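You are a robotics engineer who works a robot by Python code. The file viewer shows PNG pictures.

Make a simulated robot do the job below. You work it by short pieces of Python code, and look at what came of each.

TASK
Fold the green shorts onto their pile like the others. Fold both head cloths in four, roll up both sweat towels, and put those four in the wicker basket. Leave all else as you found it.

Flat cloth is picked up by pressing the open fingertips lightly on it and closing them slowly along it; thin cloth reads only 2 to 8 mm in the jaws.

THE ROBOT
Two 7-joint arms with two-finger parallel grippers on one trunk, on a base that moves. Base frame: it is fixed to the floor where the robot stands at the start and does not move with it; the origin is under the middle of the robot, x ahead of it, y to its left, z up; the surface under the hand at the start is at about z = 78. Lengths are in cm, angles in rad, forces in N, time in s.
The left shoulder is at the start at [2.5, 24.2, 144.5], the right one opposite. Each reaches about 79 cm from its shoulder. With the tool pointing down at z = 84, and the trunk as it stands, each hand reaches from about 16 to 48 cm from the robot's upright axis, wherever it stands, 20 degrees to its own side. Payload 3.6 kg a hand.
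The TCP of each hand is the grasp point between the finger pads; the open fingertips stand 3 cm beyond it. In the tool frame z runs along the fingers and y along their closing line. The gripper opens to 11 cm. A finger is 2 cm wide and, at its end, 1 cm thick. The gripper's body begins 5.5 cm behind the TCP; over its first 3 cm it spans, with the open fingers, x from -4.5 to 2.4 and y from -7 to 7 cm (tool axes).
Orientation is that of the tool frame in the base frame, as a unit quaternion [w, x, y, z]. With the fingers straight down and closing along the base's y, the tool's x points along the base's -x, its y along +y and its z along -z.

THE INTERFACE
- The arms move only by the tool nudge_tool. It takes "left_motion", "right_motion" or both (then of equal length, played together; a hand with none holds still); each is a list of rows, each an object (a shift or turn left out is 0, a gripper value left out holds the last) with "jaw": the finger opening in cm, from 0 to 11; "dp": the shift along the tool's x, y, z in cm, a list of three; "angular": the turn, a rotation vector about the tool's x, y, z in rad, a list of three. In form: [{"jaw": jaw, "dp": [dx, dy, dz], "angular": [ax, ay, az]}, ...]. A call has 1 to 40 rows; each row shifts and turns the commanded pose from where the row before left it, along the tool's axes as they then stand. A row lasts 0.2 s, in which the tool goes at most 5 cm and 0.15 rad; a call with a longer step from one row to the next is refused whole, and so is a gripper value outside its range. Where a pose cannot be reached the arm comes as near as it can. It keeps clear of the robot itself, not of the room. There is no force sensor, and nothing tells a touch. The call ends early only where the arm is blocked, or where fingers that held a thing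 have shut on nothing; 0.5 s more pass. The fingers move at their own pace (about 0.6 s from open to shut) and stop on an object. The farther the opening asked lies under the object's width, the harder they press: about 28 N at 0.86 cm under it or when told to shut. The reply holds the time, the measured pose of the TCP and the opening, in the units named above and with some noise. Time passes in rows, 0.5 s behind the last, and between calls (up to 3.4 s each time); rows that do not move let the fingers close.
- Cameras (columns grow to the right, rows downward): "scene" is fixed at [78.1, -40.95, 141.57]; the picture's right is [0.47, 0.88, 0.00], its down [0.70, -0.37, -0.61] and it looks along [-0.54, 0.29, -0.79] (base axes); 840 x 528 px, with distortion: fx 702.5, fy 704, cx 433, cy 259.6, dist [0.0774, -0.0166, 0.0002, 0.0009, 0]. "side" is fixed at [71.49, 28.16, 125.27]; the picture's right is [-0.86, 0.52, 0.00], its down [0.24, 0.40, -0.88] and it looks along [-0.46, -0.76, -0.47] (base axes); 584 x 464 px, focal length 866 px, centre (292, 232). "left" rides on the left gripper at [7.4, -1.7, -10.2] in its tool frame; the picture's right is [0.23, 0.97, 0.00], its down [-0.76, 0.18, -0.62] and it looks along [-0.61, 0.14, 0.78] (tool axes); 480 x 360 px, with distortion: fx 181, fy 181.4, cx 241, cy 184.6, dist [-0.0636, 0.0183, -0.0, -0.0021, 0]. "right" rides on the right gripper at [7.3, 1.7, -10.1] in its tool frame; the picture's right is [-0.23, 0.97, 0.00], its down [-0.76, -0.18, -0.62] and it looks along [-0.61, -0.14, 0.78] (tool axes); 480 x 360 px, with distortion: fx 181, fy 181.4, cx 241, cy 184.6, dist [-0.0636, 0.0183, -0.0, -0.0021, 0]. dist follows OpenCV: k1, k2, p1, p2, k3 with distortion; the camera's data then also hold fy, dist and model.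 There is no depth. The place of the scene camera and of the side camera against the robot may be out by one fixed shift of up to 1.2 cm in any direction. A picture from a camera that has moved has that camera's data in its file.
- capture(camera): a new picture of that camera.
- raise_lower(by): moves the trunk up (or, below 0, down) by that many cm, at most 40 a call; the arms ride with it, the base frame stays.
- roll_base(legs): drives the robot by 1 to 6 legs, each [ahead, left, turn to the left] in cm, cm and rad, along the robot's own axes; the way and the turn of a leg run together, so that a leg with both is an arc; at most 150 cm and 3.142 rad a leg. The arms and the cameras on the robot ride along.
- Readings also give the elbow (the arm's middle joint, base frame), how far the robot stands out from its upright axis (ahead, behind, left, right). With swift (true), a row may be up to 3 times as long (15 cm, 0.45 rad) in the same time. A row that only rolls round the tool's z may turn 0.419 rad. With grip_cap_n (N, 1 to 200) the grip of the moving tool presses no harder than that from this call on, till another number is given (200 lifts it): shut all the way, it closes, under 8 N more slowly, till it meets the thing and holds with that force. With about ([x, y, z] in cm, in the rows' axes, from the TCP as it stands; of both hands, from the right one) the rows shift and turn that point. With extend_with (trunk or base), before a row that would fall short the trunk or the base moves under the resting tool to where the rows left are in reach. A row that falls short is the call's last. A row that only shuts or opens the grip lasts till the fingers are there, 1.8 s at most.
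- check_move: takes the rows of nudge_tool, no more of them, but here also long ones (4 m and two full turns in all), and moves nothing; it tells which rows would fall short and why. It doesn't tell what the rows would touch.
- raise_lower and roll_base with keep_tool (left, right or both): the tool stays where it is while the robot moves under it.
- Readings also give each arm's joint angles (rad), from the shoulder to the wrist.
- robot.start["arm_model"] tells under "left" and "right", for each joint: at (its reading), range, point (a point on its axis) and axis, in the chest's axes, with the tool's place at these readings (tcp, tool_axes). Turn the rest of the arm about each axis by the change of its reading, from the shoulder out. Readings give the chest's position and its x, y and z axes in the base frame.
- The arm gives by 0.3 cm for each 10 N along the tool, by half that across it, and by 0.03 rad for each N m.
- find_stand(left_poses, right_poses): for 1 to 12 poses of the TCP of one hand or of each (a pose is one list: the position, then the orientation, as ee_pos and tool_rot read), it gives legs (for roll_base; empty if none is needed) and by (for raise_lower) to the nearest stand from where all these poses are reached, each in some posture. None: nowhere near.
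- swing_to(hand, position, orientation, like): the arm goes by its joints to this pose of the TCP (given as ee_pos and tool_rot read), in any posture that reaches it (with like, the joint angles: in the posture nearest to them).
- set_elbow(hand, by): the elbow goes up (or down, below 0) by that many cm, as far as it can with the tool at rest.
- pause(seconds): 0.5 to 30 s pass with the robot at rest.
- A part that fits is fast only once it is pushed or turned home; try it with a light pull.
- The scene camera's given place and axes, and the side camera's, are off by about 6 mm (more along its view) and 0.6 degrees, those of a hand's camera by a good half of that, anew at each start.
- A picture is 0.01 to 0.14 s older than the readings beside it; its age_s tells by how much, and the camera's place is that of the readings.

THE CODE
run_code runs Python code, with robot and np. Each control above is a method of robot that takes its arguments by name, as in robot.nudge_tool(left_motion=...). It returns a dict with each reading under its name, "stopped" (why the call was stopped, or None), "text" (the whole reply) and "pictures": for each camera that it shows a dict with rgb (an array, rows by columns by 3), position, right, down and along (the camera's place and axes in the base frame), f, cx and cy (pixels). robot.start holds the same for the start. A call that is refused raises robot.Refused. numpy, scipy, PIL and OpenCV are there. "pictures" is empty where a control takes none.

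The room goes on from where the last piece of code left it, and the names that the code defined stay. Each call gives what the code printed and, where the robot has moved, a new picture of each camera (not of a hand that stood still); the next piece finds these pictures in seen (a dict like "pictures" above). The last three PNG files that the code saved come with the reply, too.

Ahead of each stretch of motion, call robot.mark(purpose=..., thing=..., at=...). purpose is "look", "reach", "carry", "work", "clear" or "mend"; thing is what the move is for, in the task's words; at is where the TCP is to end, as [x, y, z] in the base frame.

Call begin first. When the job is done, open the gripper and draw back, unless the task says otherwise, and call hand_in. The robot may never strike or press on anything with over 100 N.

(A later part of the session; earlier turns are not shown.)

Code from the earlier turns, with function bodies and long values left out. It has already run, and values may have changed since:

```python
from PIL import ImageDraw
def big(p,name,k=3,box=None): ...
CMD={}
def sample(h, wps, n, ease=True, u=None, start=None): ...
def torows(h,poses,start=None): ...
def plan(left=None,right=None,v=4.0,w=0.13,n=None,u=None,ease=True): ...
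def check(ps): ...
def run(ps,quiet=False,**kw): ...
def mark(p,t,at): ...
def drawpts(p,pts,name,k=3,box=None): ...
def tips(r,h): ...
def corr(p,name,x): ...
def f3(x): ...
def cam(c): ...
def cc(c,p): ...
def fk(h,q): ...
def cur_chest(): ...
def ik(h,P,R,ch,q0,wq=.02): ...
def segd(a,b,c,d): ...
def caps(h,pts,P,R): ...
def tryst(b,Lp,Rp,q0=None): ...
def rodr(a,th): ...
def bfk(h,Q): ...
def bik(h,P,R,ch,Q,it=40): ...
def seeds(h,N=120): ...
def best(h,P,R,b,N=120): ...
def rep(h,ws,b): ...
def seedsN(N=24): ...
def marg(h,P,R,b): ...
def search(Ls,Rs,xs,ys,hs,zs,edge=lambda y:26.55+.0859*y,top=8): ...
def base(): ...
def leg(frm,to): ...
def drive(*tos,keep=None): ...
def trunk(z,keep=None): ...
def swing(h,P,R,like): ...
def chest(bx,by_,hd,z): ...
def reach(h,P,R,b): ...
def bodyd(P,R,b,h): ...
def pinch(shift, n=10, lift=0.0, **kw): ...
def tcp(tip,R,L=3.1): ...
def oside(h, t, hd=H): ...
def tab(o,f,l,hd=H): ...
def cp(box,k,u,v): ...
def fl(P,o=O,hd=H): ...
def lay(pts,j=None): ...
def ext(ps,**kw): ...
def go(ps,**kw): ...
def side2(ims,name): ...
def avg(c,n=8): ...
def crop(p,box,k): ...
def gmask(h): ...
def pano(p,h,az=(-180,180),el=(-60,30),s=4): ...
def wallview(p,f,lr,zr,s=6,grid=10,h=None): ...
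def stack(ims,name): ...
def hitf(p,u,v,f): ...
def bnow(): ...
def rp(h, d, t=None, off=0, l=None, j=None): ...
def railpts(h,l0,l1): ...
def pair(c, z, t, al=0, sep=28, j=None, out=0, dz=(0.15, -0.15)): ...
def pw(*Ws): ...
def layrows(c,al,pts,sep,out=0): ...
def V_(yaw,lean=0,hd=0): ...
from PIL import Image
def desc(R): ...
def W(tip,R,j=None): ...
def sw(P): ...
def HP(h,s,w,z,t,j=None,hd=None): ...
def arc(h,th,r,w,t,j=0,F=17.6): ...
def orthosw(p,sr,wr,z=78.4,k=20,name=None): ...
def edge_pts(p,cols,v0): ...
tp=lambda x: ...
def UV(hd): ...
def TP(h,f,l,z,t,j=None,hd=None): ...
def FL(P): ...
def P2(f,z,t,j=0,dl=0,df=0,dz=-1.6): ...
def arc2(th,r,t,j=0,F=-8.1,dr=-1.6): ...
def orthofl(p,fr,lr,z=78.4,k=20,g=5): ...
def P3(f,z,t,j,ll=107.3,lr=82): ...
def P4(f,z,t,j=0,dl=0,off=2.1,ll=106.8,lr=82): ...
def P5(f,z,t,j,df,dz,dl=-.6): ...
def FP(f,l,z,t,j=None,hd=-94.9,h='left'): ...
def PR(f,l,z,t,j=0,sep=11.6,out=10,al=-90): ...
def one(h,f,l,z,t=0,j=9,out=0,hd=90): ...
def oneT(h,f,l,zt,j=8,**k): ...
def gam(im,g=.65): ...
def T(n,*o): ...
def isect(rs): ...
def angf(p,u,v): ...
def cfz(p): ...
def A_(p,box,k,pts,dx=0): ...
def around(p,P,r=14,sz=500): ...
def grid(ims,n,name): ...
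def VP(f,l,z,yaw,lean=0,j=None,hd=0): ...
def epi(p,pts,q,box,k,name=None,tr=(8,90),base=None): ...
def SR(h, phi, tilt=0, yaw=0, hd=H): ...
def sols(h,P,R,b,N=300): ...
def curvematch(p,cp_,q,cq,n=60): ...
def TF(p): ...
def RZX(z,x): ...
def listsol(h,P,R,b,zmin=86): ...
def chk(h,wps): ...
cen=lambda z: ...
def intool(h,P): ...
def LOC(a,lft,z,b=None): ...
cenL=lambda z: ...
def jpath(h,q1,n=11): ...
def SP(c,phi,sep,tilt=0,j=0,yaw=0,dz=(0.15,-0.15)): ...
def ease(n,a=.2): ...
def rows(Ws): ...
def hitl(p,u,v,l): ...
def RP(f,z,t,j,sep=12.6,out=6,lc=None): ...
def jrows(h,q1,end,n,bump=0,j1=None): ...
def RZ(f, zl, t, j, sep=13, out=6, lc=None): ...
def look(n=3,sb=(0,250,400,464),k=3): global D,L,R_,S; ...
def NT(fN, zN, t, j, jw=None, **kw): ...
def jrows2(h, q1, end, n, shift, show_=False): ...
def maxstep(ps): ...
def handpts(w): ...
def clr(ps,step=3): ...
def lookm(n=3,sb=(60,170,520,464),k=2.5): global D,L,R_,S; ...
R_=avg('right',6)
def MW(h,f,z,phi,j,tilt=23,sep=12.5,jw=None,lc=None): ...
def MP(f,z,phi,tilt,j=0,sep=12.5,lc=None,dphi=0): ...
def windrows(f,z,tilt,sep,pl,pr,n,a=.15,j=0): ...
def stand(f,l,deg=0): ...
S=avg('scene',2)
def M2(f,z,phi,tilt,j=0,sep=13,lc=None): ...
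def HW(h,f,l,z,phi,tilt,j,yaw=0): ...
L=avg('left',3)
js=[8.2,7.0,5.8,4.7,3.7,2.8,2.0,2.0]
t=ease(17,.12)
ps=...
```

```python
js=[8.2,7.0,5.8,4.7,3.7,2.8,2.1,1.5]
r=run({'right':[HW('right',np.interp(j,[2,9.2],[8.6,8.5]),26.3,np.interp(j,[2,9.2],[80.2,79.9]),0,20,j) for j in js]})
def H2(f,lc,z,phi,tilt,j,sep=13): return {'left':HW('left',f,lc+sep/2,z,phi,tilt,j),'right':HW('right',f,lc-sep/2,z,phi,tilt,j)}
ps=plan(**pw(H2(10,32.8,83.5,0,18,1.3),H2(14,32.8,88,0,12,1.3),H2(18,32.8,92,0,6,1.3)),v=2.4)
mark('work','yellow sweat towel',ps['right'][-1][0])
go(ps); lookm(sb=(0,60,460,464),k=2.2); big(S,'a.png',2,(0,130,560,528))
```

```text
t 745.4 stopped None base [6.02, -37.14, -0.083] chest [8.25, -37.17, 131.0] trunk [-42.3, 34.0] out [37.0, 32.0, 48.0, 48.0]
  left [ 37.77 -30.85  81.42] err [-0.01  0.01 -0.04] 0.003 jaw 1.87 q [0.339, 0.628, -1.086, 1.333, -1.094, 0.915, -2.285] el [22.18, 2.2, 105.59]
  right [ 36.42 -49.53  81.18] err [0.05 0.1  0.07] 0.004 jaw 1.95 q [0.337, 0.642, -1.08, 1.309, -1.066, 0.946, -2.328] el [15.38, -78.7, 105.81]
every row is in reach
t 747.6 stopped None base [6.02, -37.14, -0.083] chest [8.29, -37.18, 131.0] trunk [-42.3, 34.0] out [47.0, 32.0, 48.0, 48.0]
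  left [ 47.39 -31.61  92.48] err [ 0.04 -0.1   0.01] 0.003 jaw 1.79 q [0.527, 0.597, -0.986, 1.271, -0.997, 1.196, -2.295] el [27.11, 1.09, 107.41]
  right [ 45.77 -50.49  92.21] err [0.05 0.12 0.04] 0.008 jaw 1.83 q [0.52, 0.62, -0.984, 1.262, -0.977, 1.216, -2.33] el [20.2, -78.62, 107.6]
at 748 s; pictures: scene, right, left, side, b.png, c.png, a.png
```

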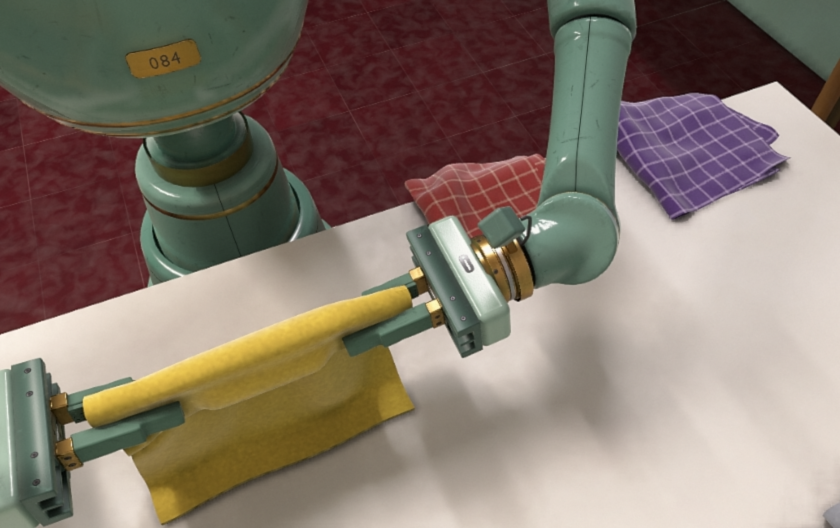

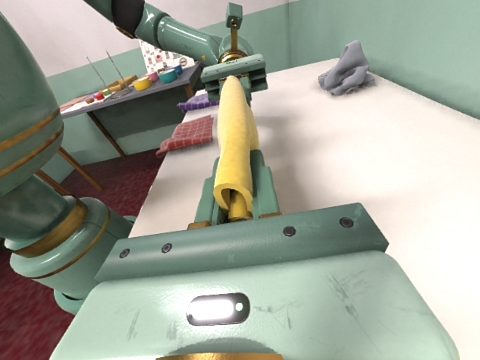

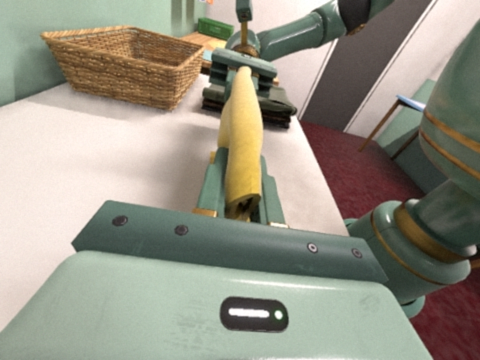

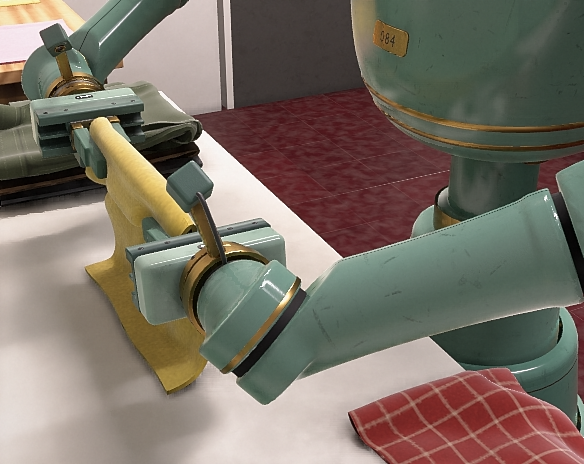

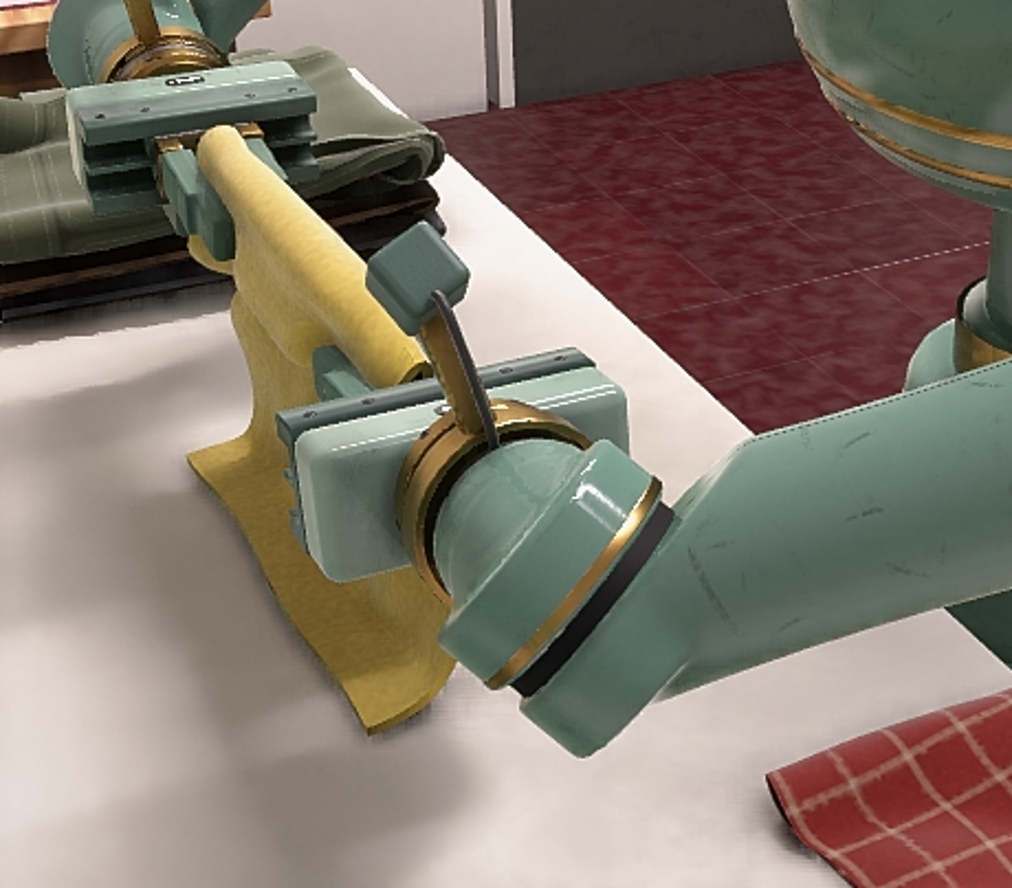

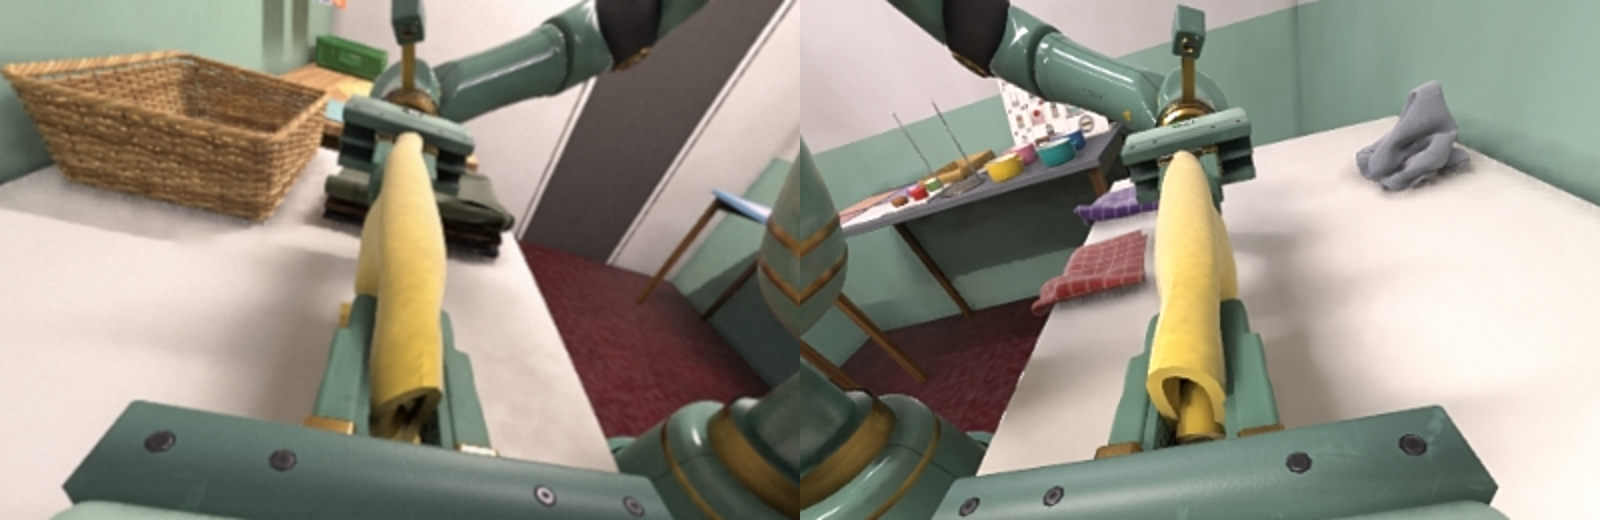

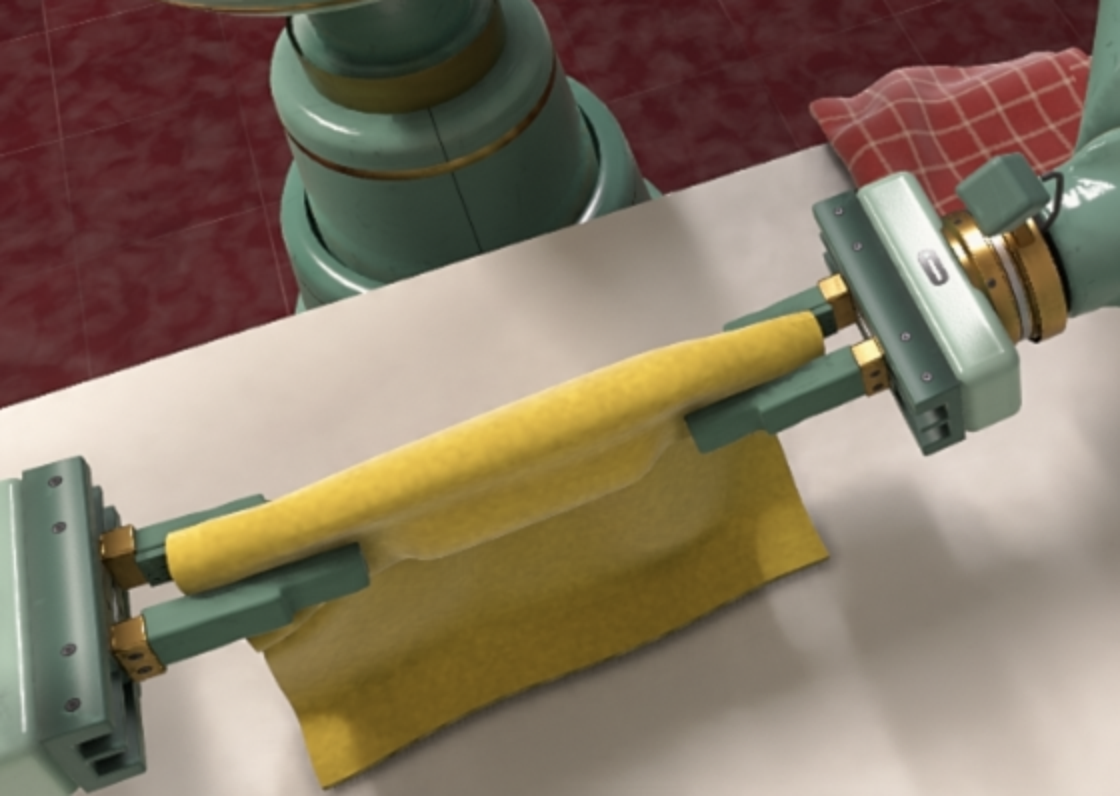

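```python
t=ease(12,.17); ps=rows([H2(18,32.8,92,195*u,6,1.3) for u in t]); print(maxstep(ps))
go(ps); lookm(sb=(0,60,460,464),k=2.2); big(S,'a.png',2,(0,130,560,528))
```

```text
{'left': (np.float64(0.0), np.float64(0.342)), 'right': (np.float64(0.0), np.float64(0.342))}
every row is in reach
t 750.6 stopped None base [6.02, -37.14, -0.083] chest [8.3, -37.19, 130.95] trunk [-42.3, 34.0] out [47.0, 32.0, 48.0, 48.0]
  left [ 47.36 -31.7   92.52] err [ 0.01 -0.19  0.05] 0.01 jaw 1.66 q [0.845, 0.675, -1.571, 1.271, -0.374, 1.065, 0.81] el [32.1, 2.41, 112.39]
  right [ 45.78 -50.38  92.24] err [0.06 0.23 0.07] 0.007 jaw 1.65 q [0.859, 0.696, -1.604, 1.262, -0.344, 1.091, 0.771] el [25.1, -80.72, 112.81]
at 752 s; pictures: scene, right, left, side, b.png, c.png, a.png
```

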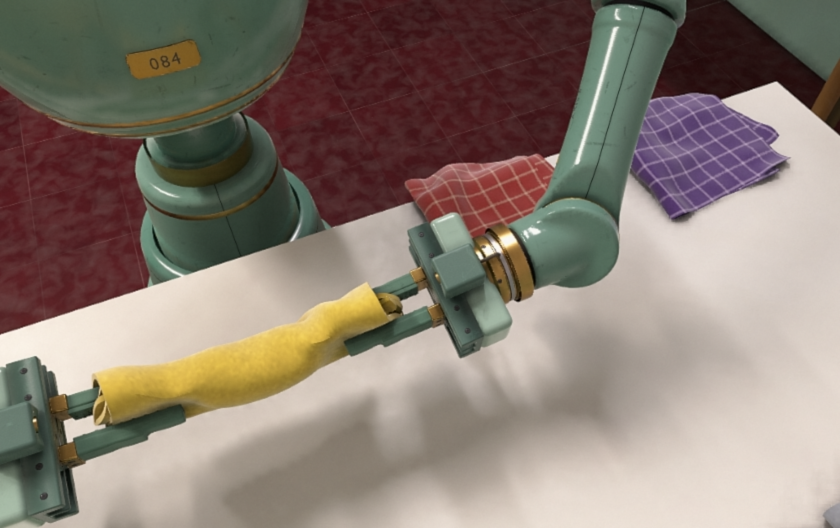

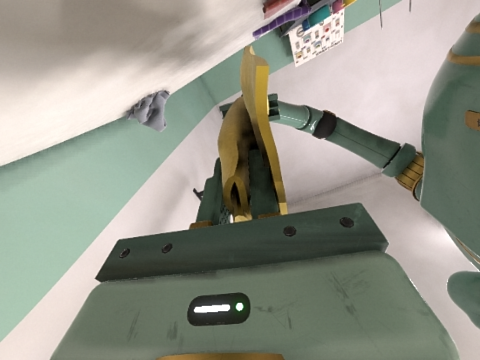

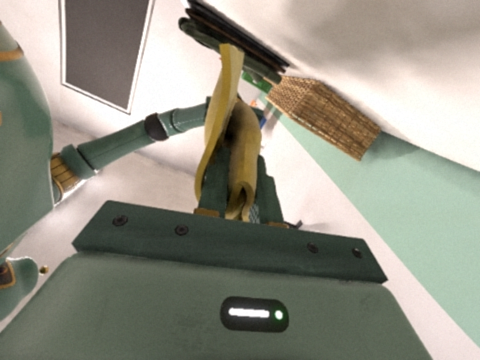

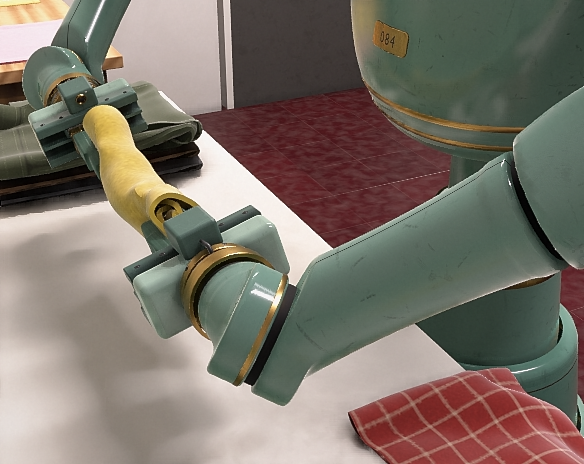

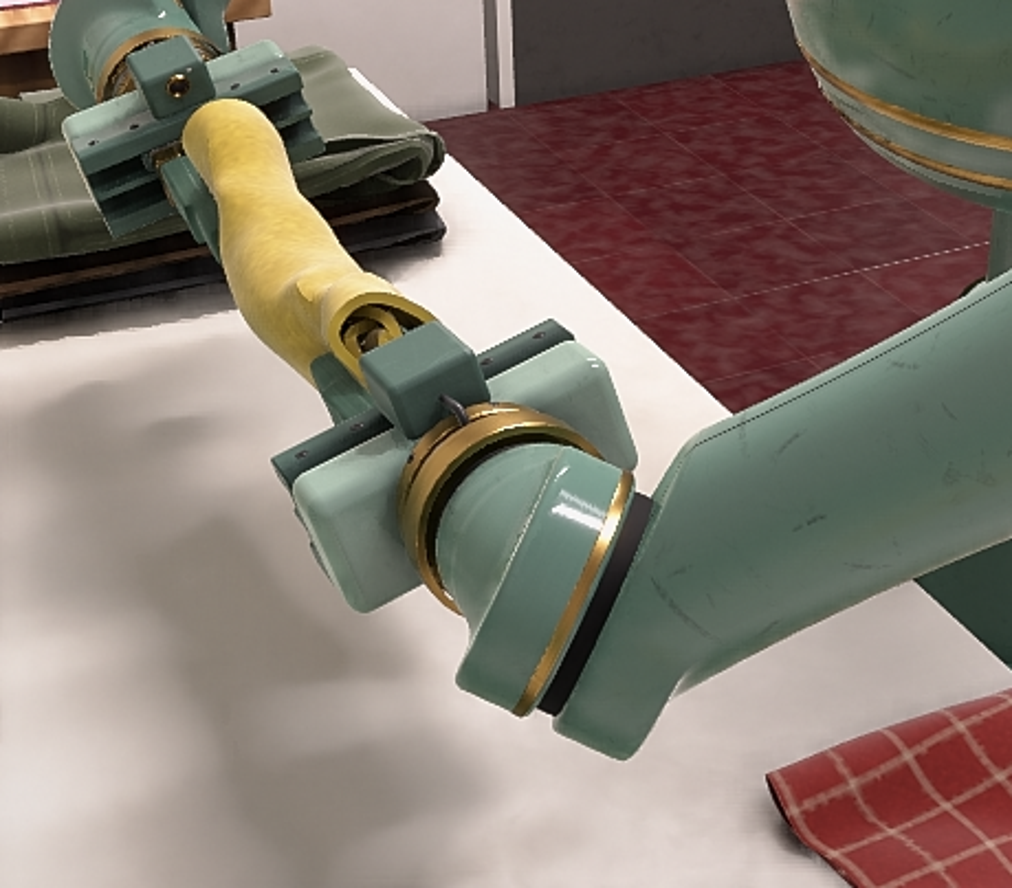

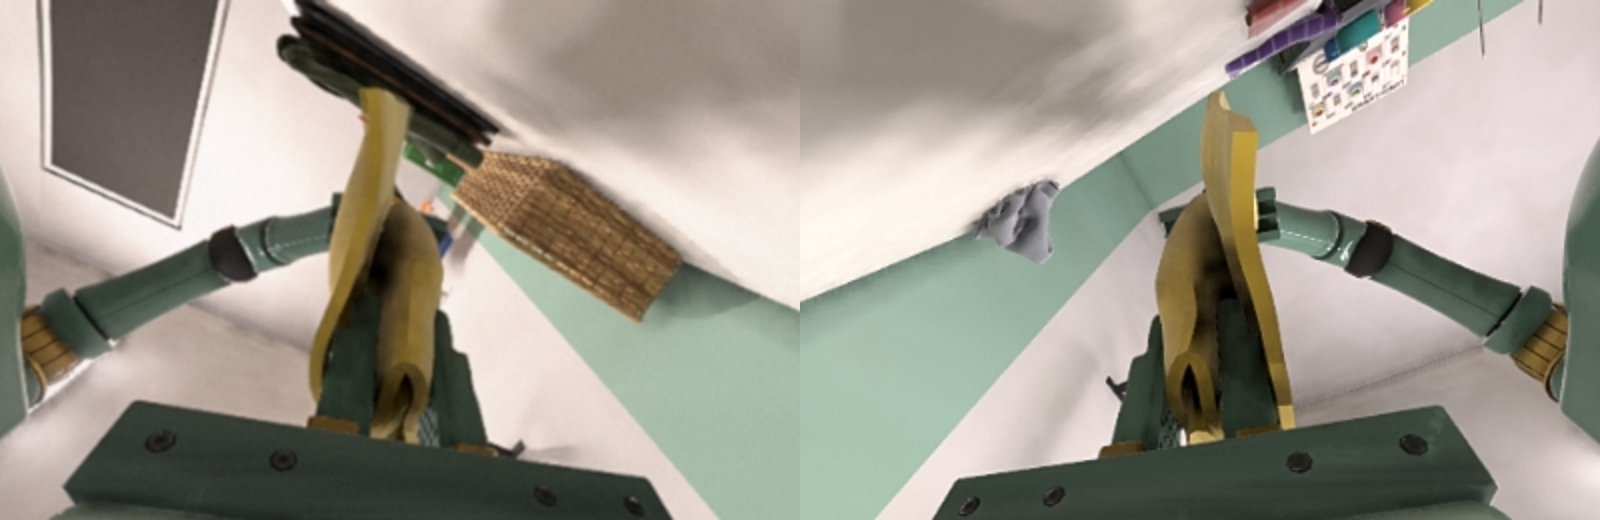

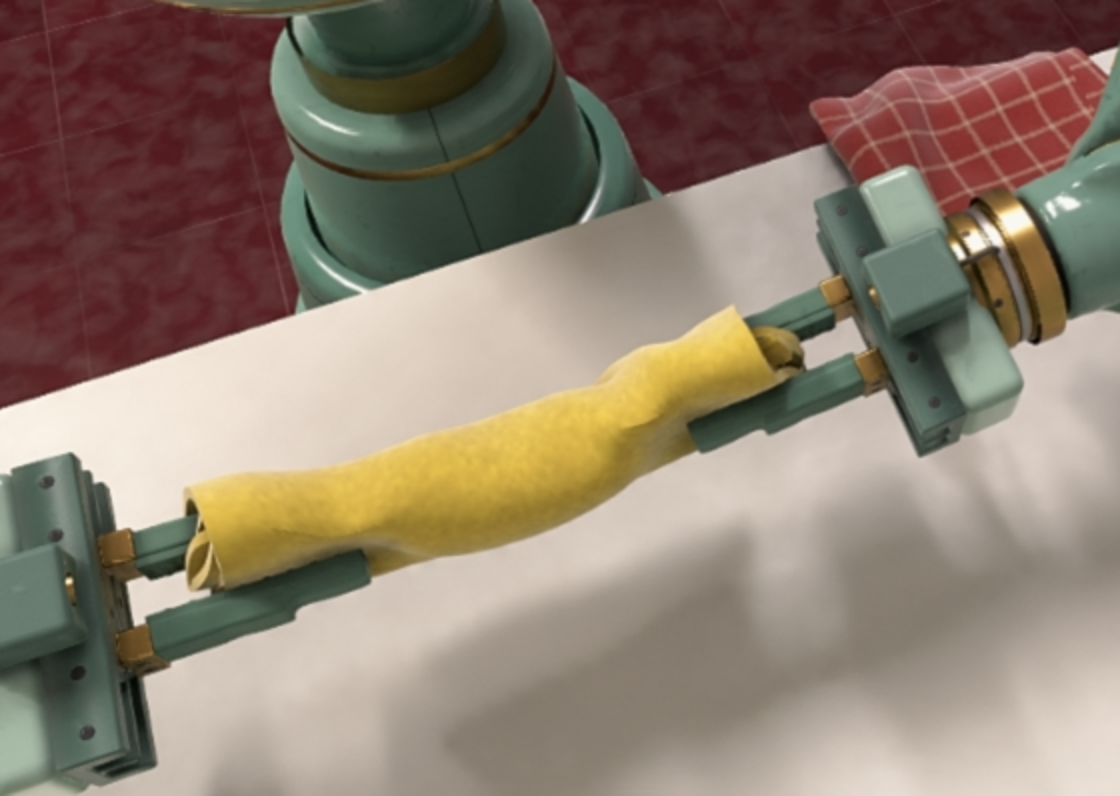

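```python
T('tail',(L,232.5,46),(R_,250,47.5))
print([hitl(L,232.5,46,l) for l in(45,40,33)],[hitl(R_,261,66,l) for l in(21,)],[hitl(R_,250,47.5,l) for l in(26,33,45)])
mark('carry','yellow sweat towel',HW('right',20,55.5,82.3,195,24,1.3)[0])
drive(stand(-23,62.4))
print(FL(tp(CMD['left'])),FL(tp(CMD['right'])))
S=avg('scene',3); D=avg('side',3); big(S,'a.png',1.6)
```

```text
tail [13.7 30.4 84.7] [0.15 0.15]
[array([14.3, 45. , 85.8]), array([14.1, 40. , 85.4]), array([13.9, 33. , 84.9])] [array([13.7, 21. , 86.2])] [array([13.7, 26. , 85.1]), array([13.5, 33. , 84.6]), array([13.1, 45. , 83.7])]
t 754.3 stopped None base [8.17, -8.02, -0.093] chest [10.52, -8.27, 130.98] trunk [-42.3, 34.0] out [47.0, 32.0, 48.0, 48.0]
  left [49.64 -2.93 92.5 ] err [0. 0. 0.] 0.0 jaw 1.66 q [0.846, 0.674, -1.571, 1.269, -0.375, 1.066, 0.808] el [34.5, 31.13, 112.4]
  right [ 47.93 -21.66  92.25] err [0. 0. 0.] 0.0 jaw 1.66 q [0.859, 0.696, -1.604, 1.262, -0.344, 1.091, 0.771] el [27.1, -51.9, 112.8]
[17.8 68.  92.2] [17.8 55.3 91.9]
at 754 s; pictures: scene, right, left, side, a.png
```

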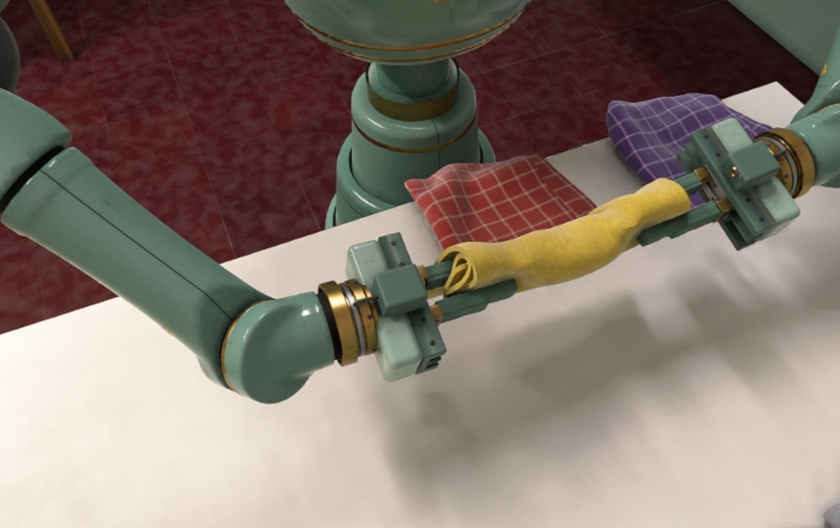

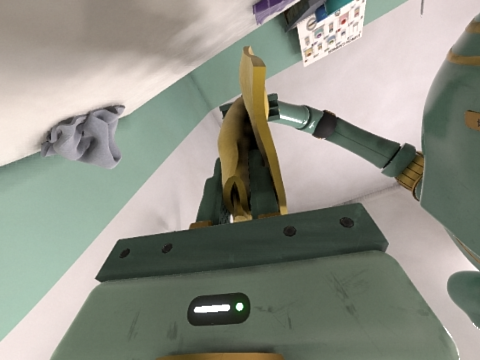

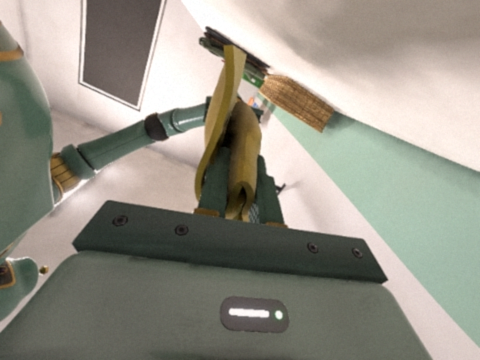

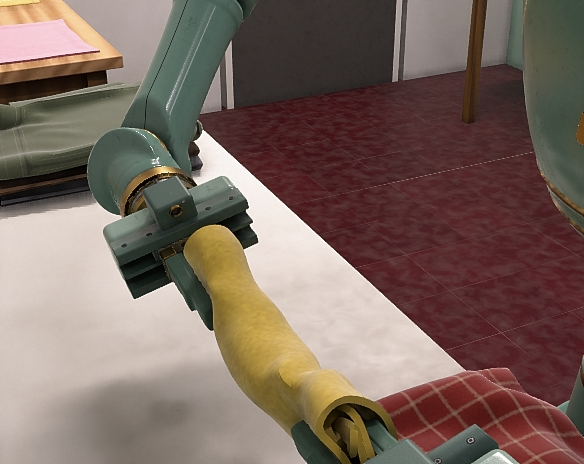

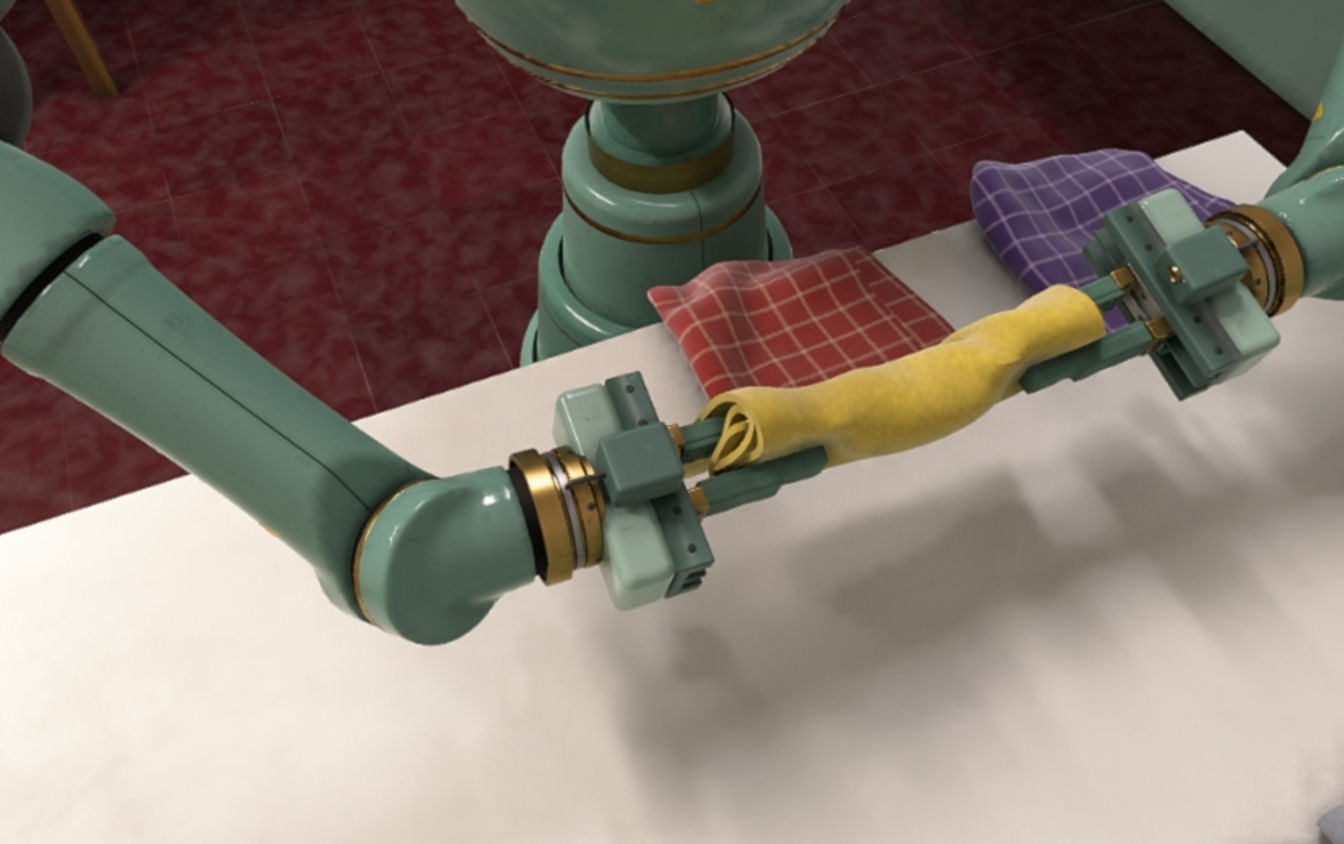

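```python
lc=61.7
ps=plan(**pw(H2(24.5,lc,89,195,15,1.3,12.2),H2(24.6,lc,86.8,195,18,1.3,11.9),H2(21.8,lc,84.9,195,21,1.3,11.7),H2(19.5,lc,83.1,195,24,1.3,11.5)),v=1.8)
clr(ps,3)
go(ps)
def looks(n=3,sb=(380,170,780,420),k=3):
    global S,D,L,R_
    S=avg('scene',n); D=avg('side',n); L=avg('left',n); R_=avg('right',n)
    big(S,'a.png',k,sb); side2([crop(L,(40,0,440,260),2),crop(R_,(40,0,440,260),2)],'c.png')
looks()
```

```text
0 left tine 90.8 body 89.0 cam 84.1 l 67.8..85.5 | right tine 90.5 body 88.7 cam 83.9 l 37.8..55.5
3 left tine 89.8 body 88.6 cam 84.2 l 67.7..85.7 | right tine 89.5 body 88.4 cam 84.0 l 37.8..55.8
6 left tine 87.3 body 87.0 cam 83.2 l 67.4..85.5 | right tine 87.1 body 86.8 cam 82.9 l 37.8..56.0
9 left tine 84.2 body 84.6 cam 81.2 l 67.1..85.3 | right tine 83.9 body 84.3 cam 80.9 l 38.1..56.3
12 left tine 82.1 body 83.1 cam 80.1 l 66.9..85.1 | right tine 81.9 body 82.8 cam 79.8 l 38.3..56.5
13 left tine 82.0 body 83.0 cam 80.0 l 66.9..85.0 | right tine 81.7 body 82.7 cam 79.7 l 38.4..56.5
every row is in reach
t 757.8 stopped None base [8.16, -8.05, -0.093] chest [10.5, -8.38, 130.98] trunk [-42.3, 34.0] out [49.0, 32.0, 45.0, 45.0]
  left [51.2  -3.99 84.56] err [-0.03 -0.15  0.05] 0.01 jaw 1.66 q [0.902, 0.539, -1.698, 1.089, -0.494, 0.873, 0.991] el [36.48, 27.2, 111.8]
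  right [ 49.78 -20.96  84.19] err [ 0.01 -0.02 -0.02] 0.008 jaw 1.66 q [0.911, 0.545, -1.724, 1.058, -0.468, 0.915, 0.946] el [29.9, -48.11, 112.0]
at 758 s; pictures: scene, right, left, side, a.png, c.png
```

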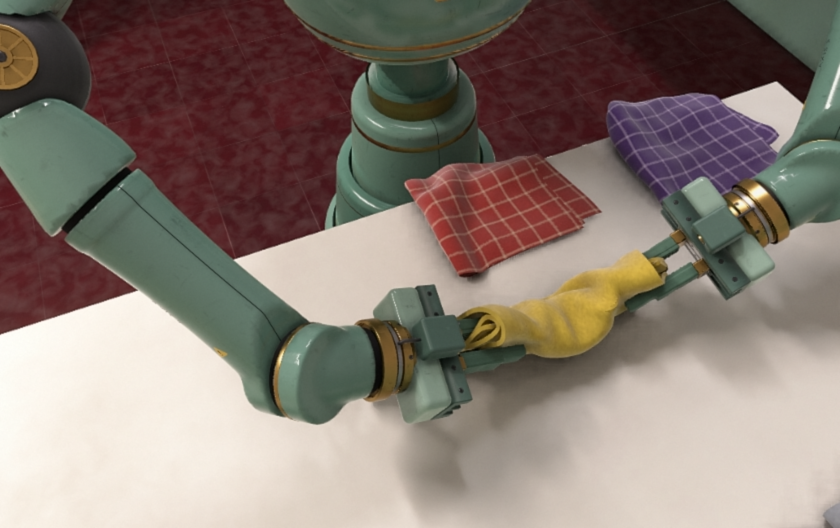

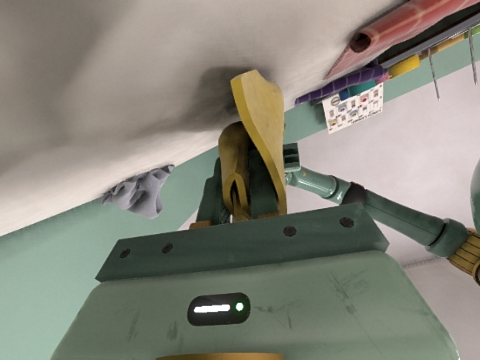

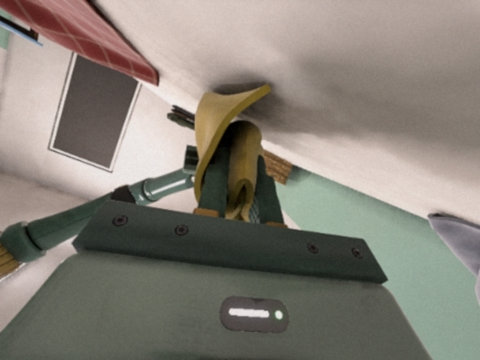

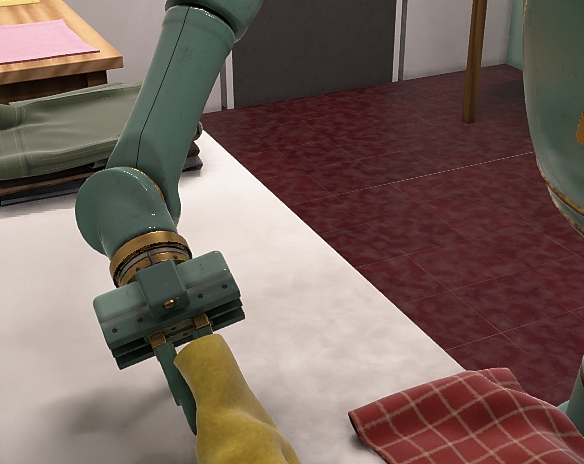

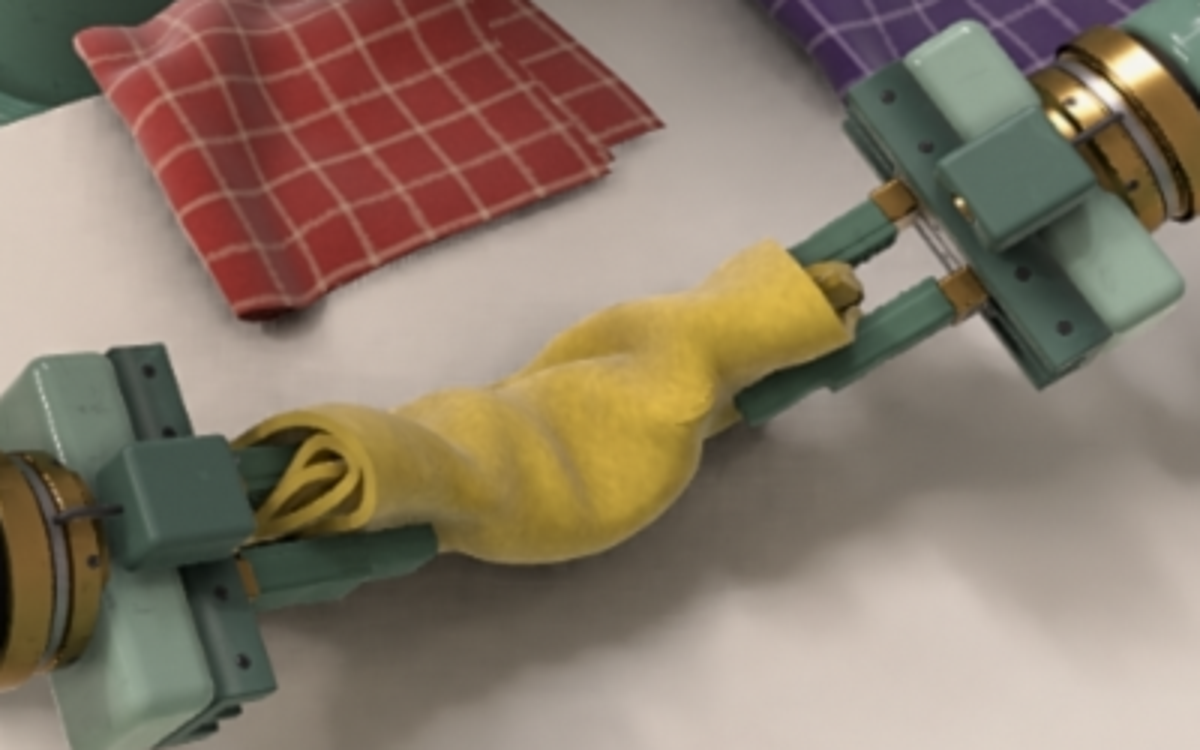

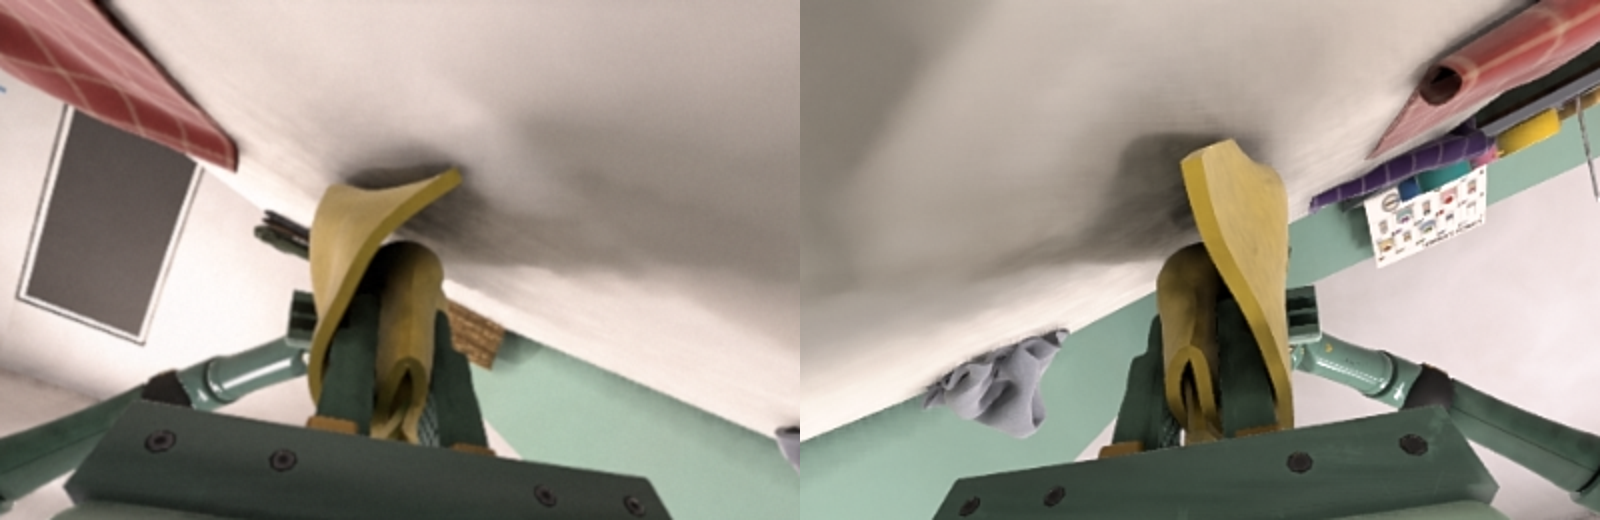

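```python
Ws=[H2(19.1,lc,82.7,195,24,1.3,11.7),H2(18.7,lc,82.3,195,24,1.3,12),H2(19.0,lc,82.3,195,24,2.4,12.2),H2(19.5,lc,82.3,195,24,3.4,12.4),H2(19.9,lc,82.3,195,24,4.2,13)]
ps=ext(rows(Ws),**pw(H2(20.2,lc,82.3,195,24,4.6,18),H2(20.4,lc,82.4,195,24,4.6,24),H2(20.4,lc,83,195,24,4.6,29.5)),v=1.1)
mark('clear','yellow sweat towel',ps['right'][-1][0]); clr(ps,5)
go(ps); looks()
```

```text
0 right tine 81.3 body 82.3 cam 79.3 l 38.3..56.4 | left tine 81.6 body 82.6 cam 79.6 l 67.0..85.1
5 right tine 80.5 body 81.9 cam 78.9 l 37.4..55.7 | left tine 80.8 body 82.2 cam 79.2 l 67.7..86.0
10 right tine 80.5 body 81.9 cam 79.0 l 33.0..51.3 | left tine 80.8 body 82.2 cam 79.3 l 72.1..90.4
15 right tine 81.2 body 82.6 cam 79.6 l 29.4..47.7 | left tine 81.5 body 82.9 cam 79.9 l 75.7..94.0
15 right tine 81.2 body 82.6 cam 79.6 l 29.4..47.7 | left tine 81.5 body 82.9 cam 79.9 l 75.7..94.0
every row is in reach
t 762.1 stopped None base [8.16, -8.05, -0.093] chest [10.49, -8.38, 130.98] trunk [-42.3, 34.0] out [50.0, 32.0, 47.0, 47.0]
  left [52.85  4.99 84.42] err [-0.05 -0.06  0.01] 0.004 jaw 4.59 q [0.906, 0.641, -1.695, 0.962, -0.546, 1.131, 0.846] el [35.69, 30.1, 112.89]
  right [ 49.94 -30.02  84.05] err [ 0.05 -0.03 -0.06] 0.004 jaw 4.52 q [0.913, 0.632, -1.723, 0.904, -0.525, 1.19, 0.794] el [28.8, -50.41, 112.8]
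at 762 s; pictures: scene, right, left, side, a.png, c.png
```

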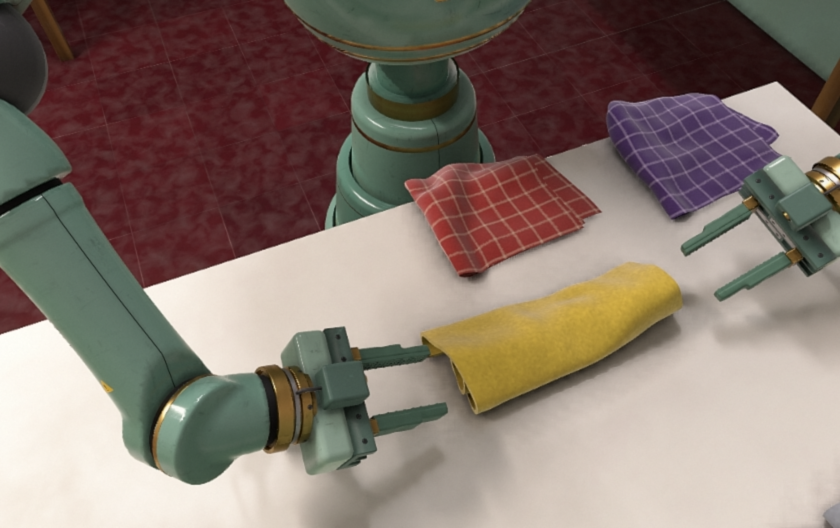

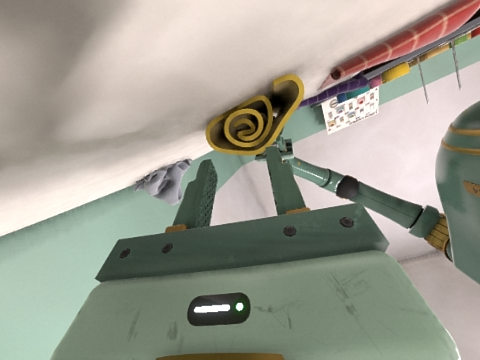

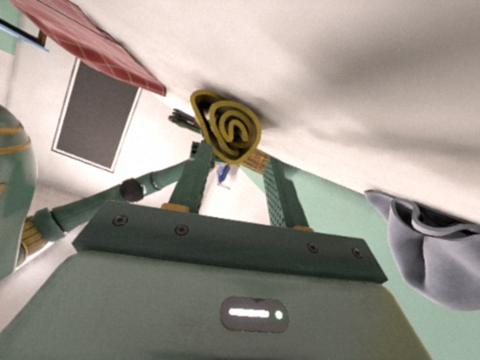

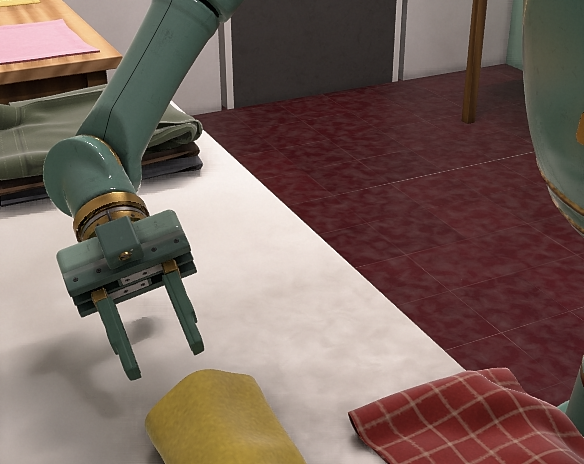

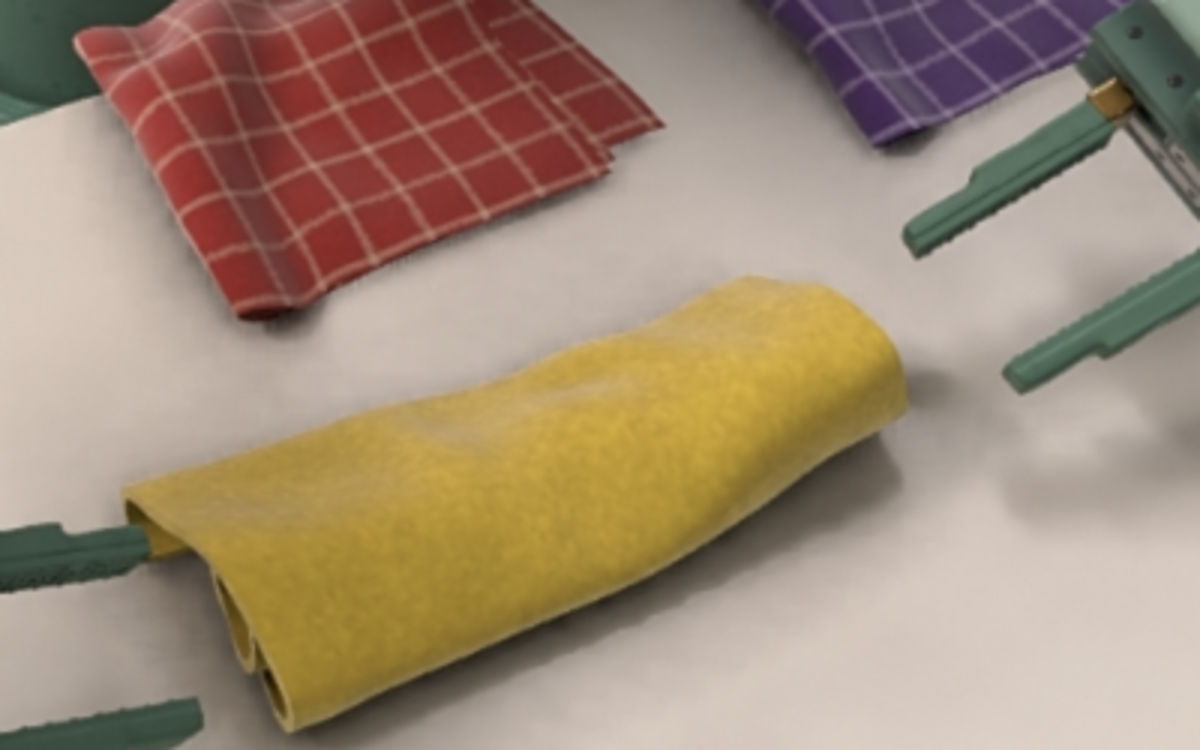

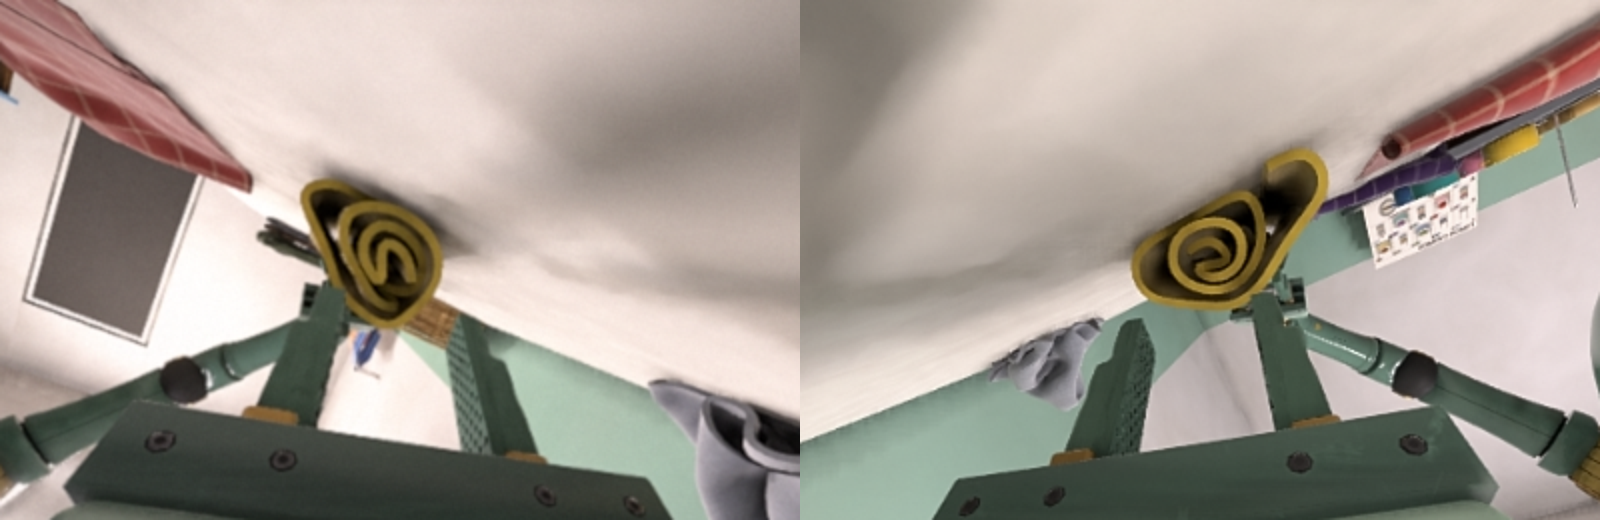

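```python
L5=avg('left',8); R5=avg('right',8); S5=avg('scene',4)
Hc=TF([50,77,82])
ims=[]
for nm in['LA','RA','LB','RB','RC','RE','R4','L5','R5']:
    p=globals()[nm]; im,box,k=around(p,Hc,13,520); d=ImageDraw.Draw(im); d.text((5,5),nm+' '+str(FL(p['position'])),fill=(255,0,0)); ims.append(im)
grid(ims,3,'a.png')
Image.fromarray(orthofl(S5,(10,30),(44,80),79.5,30)).save('b.png')
```

```text
at 762 s; pictures: a.png, b.png
```

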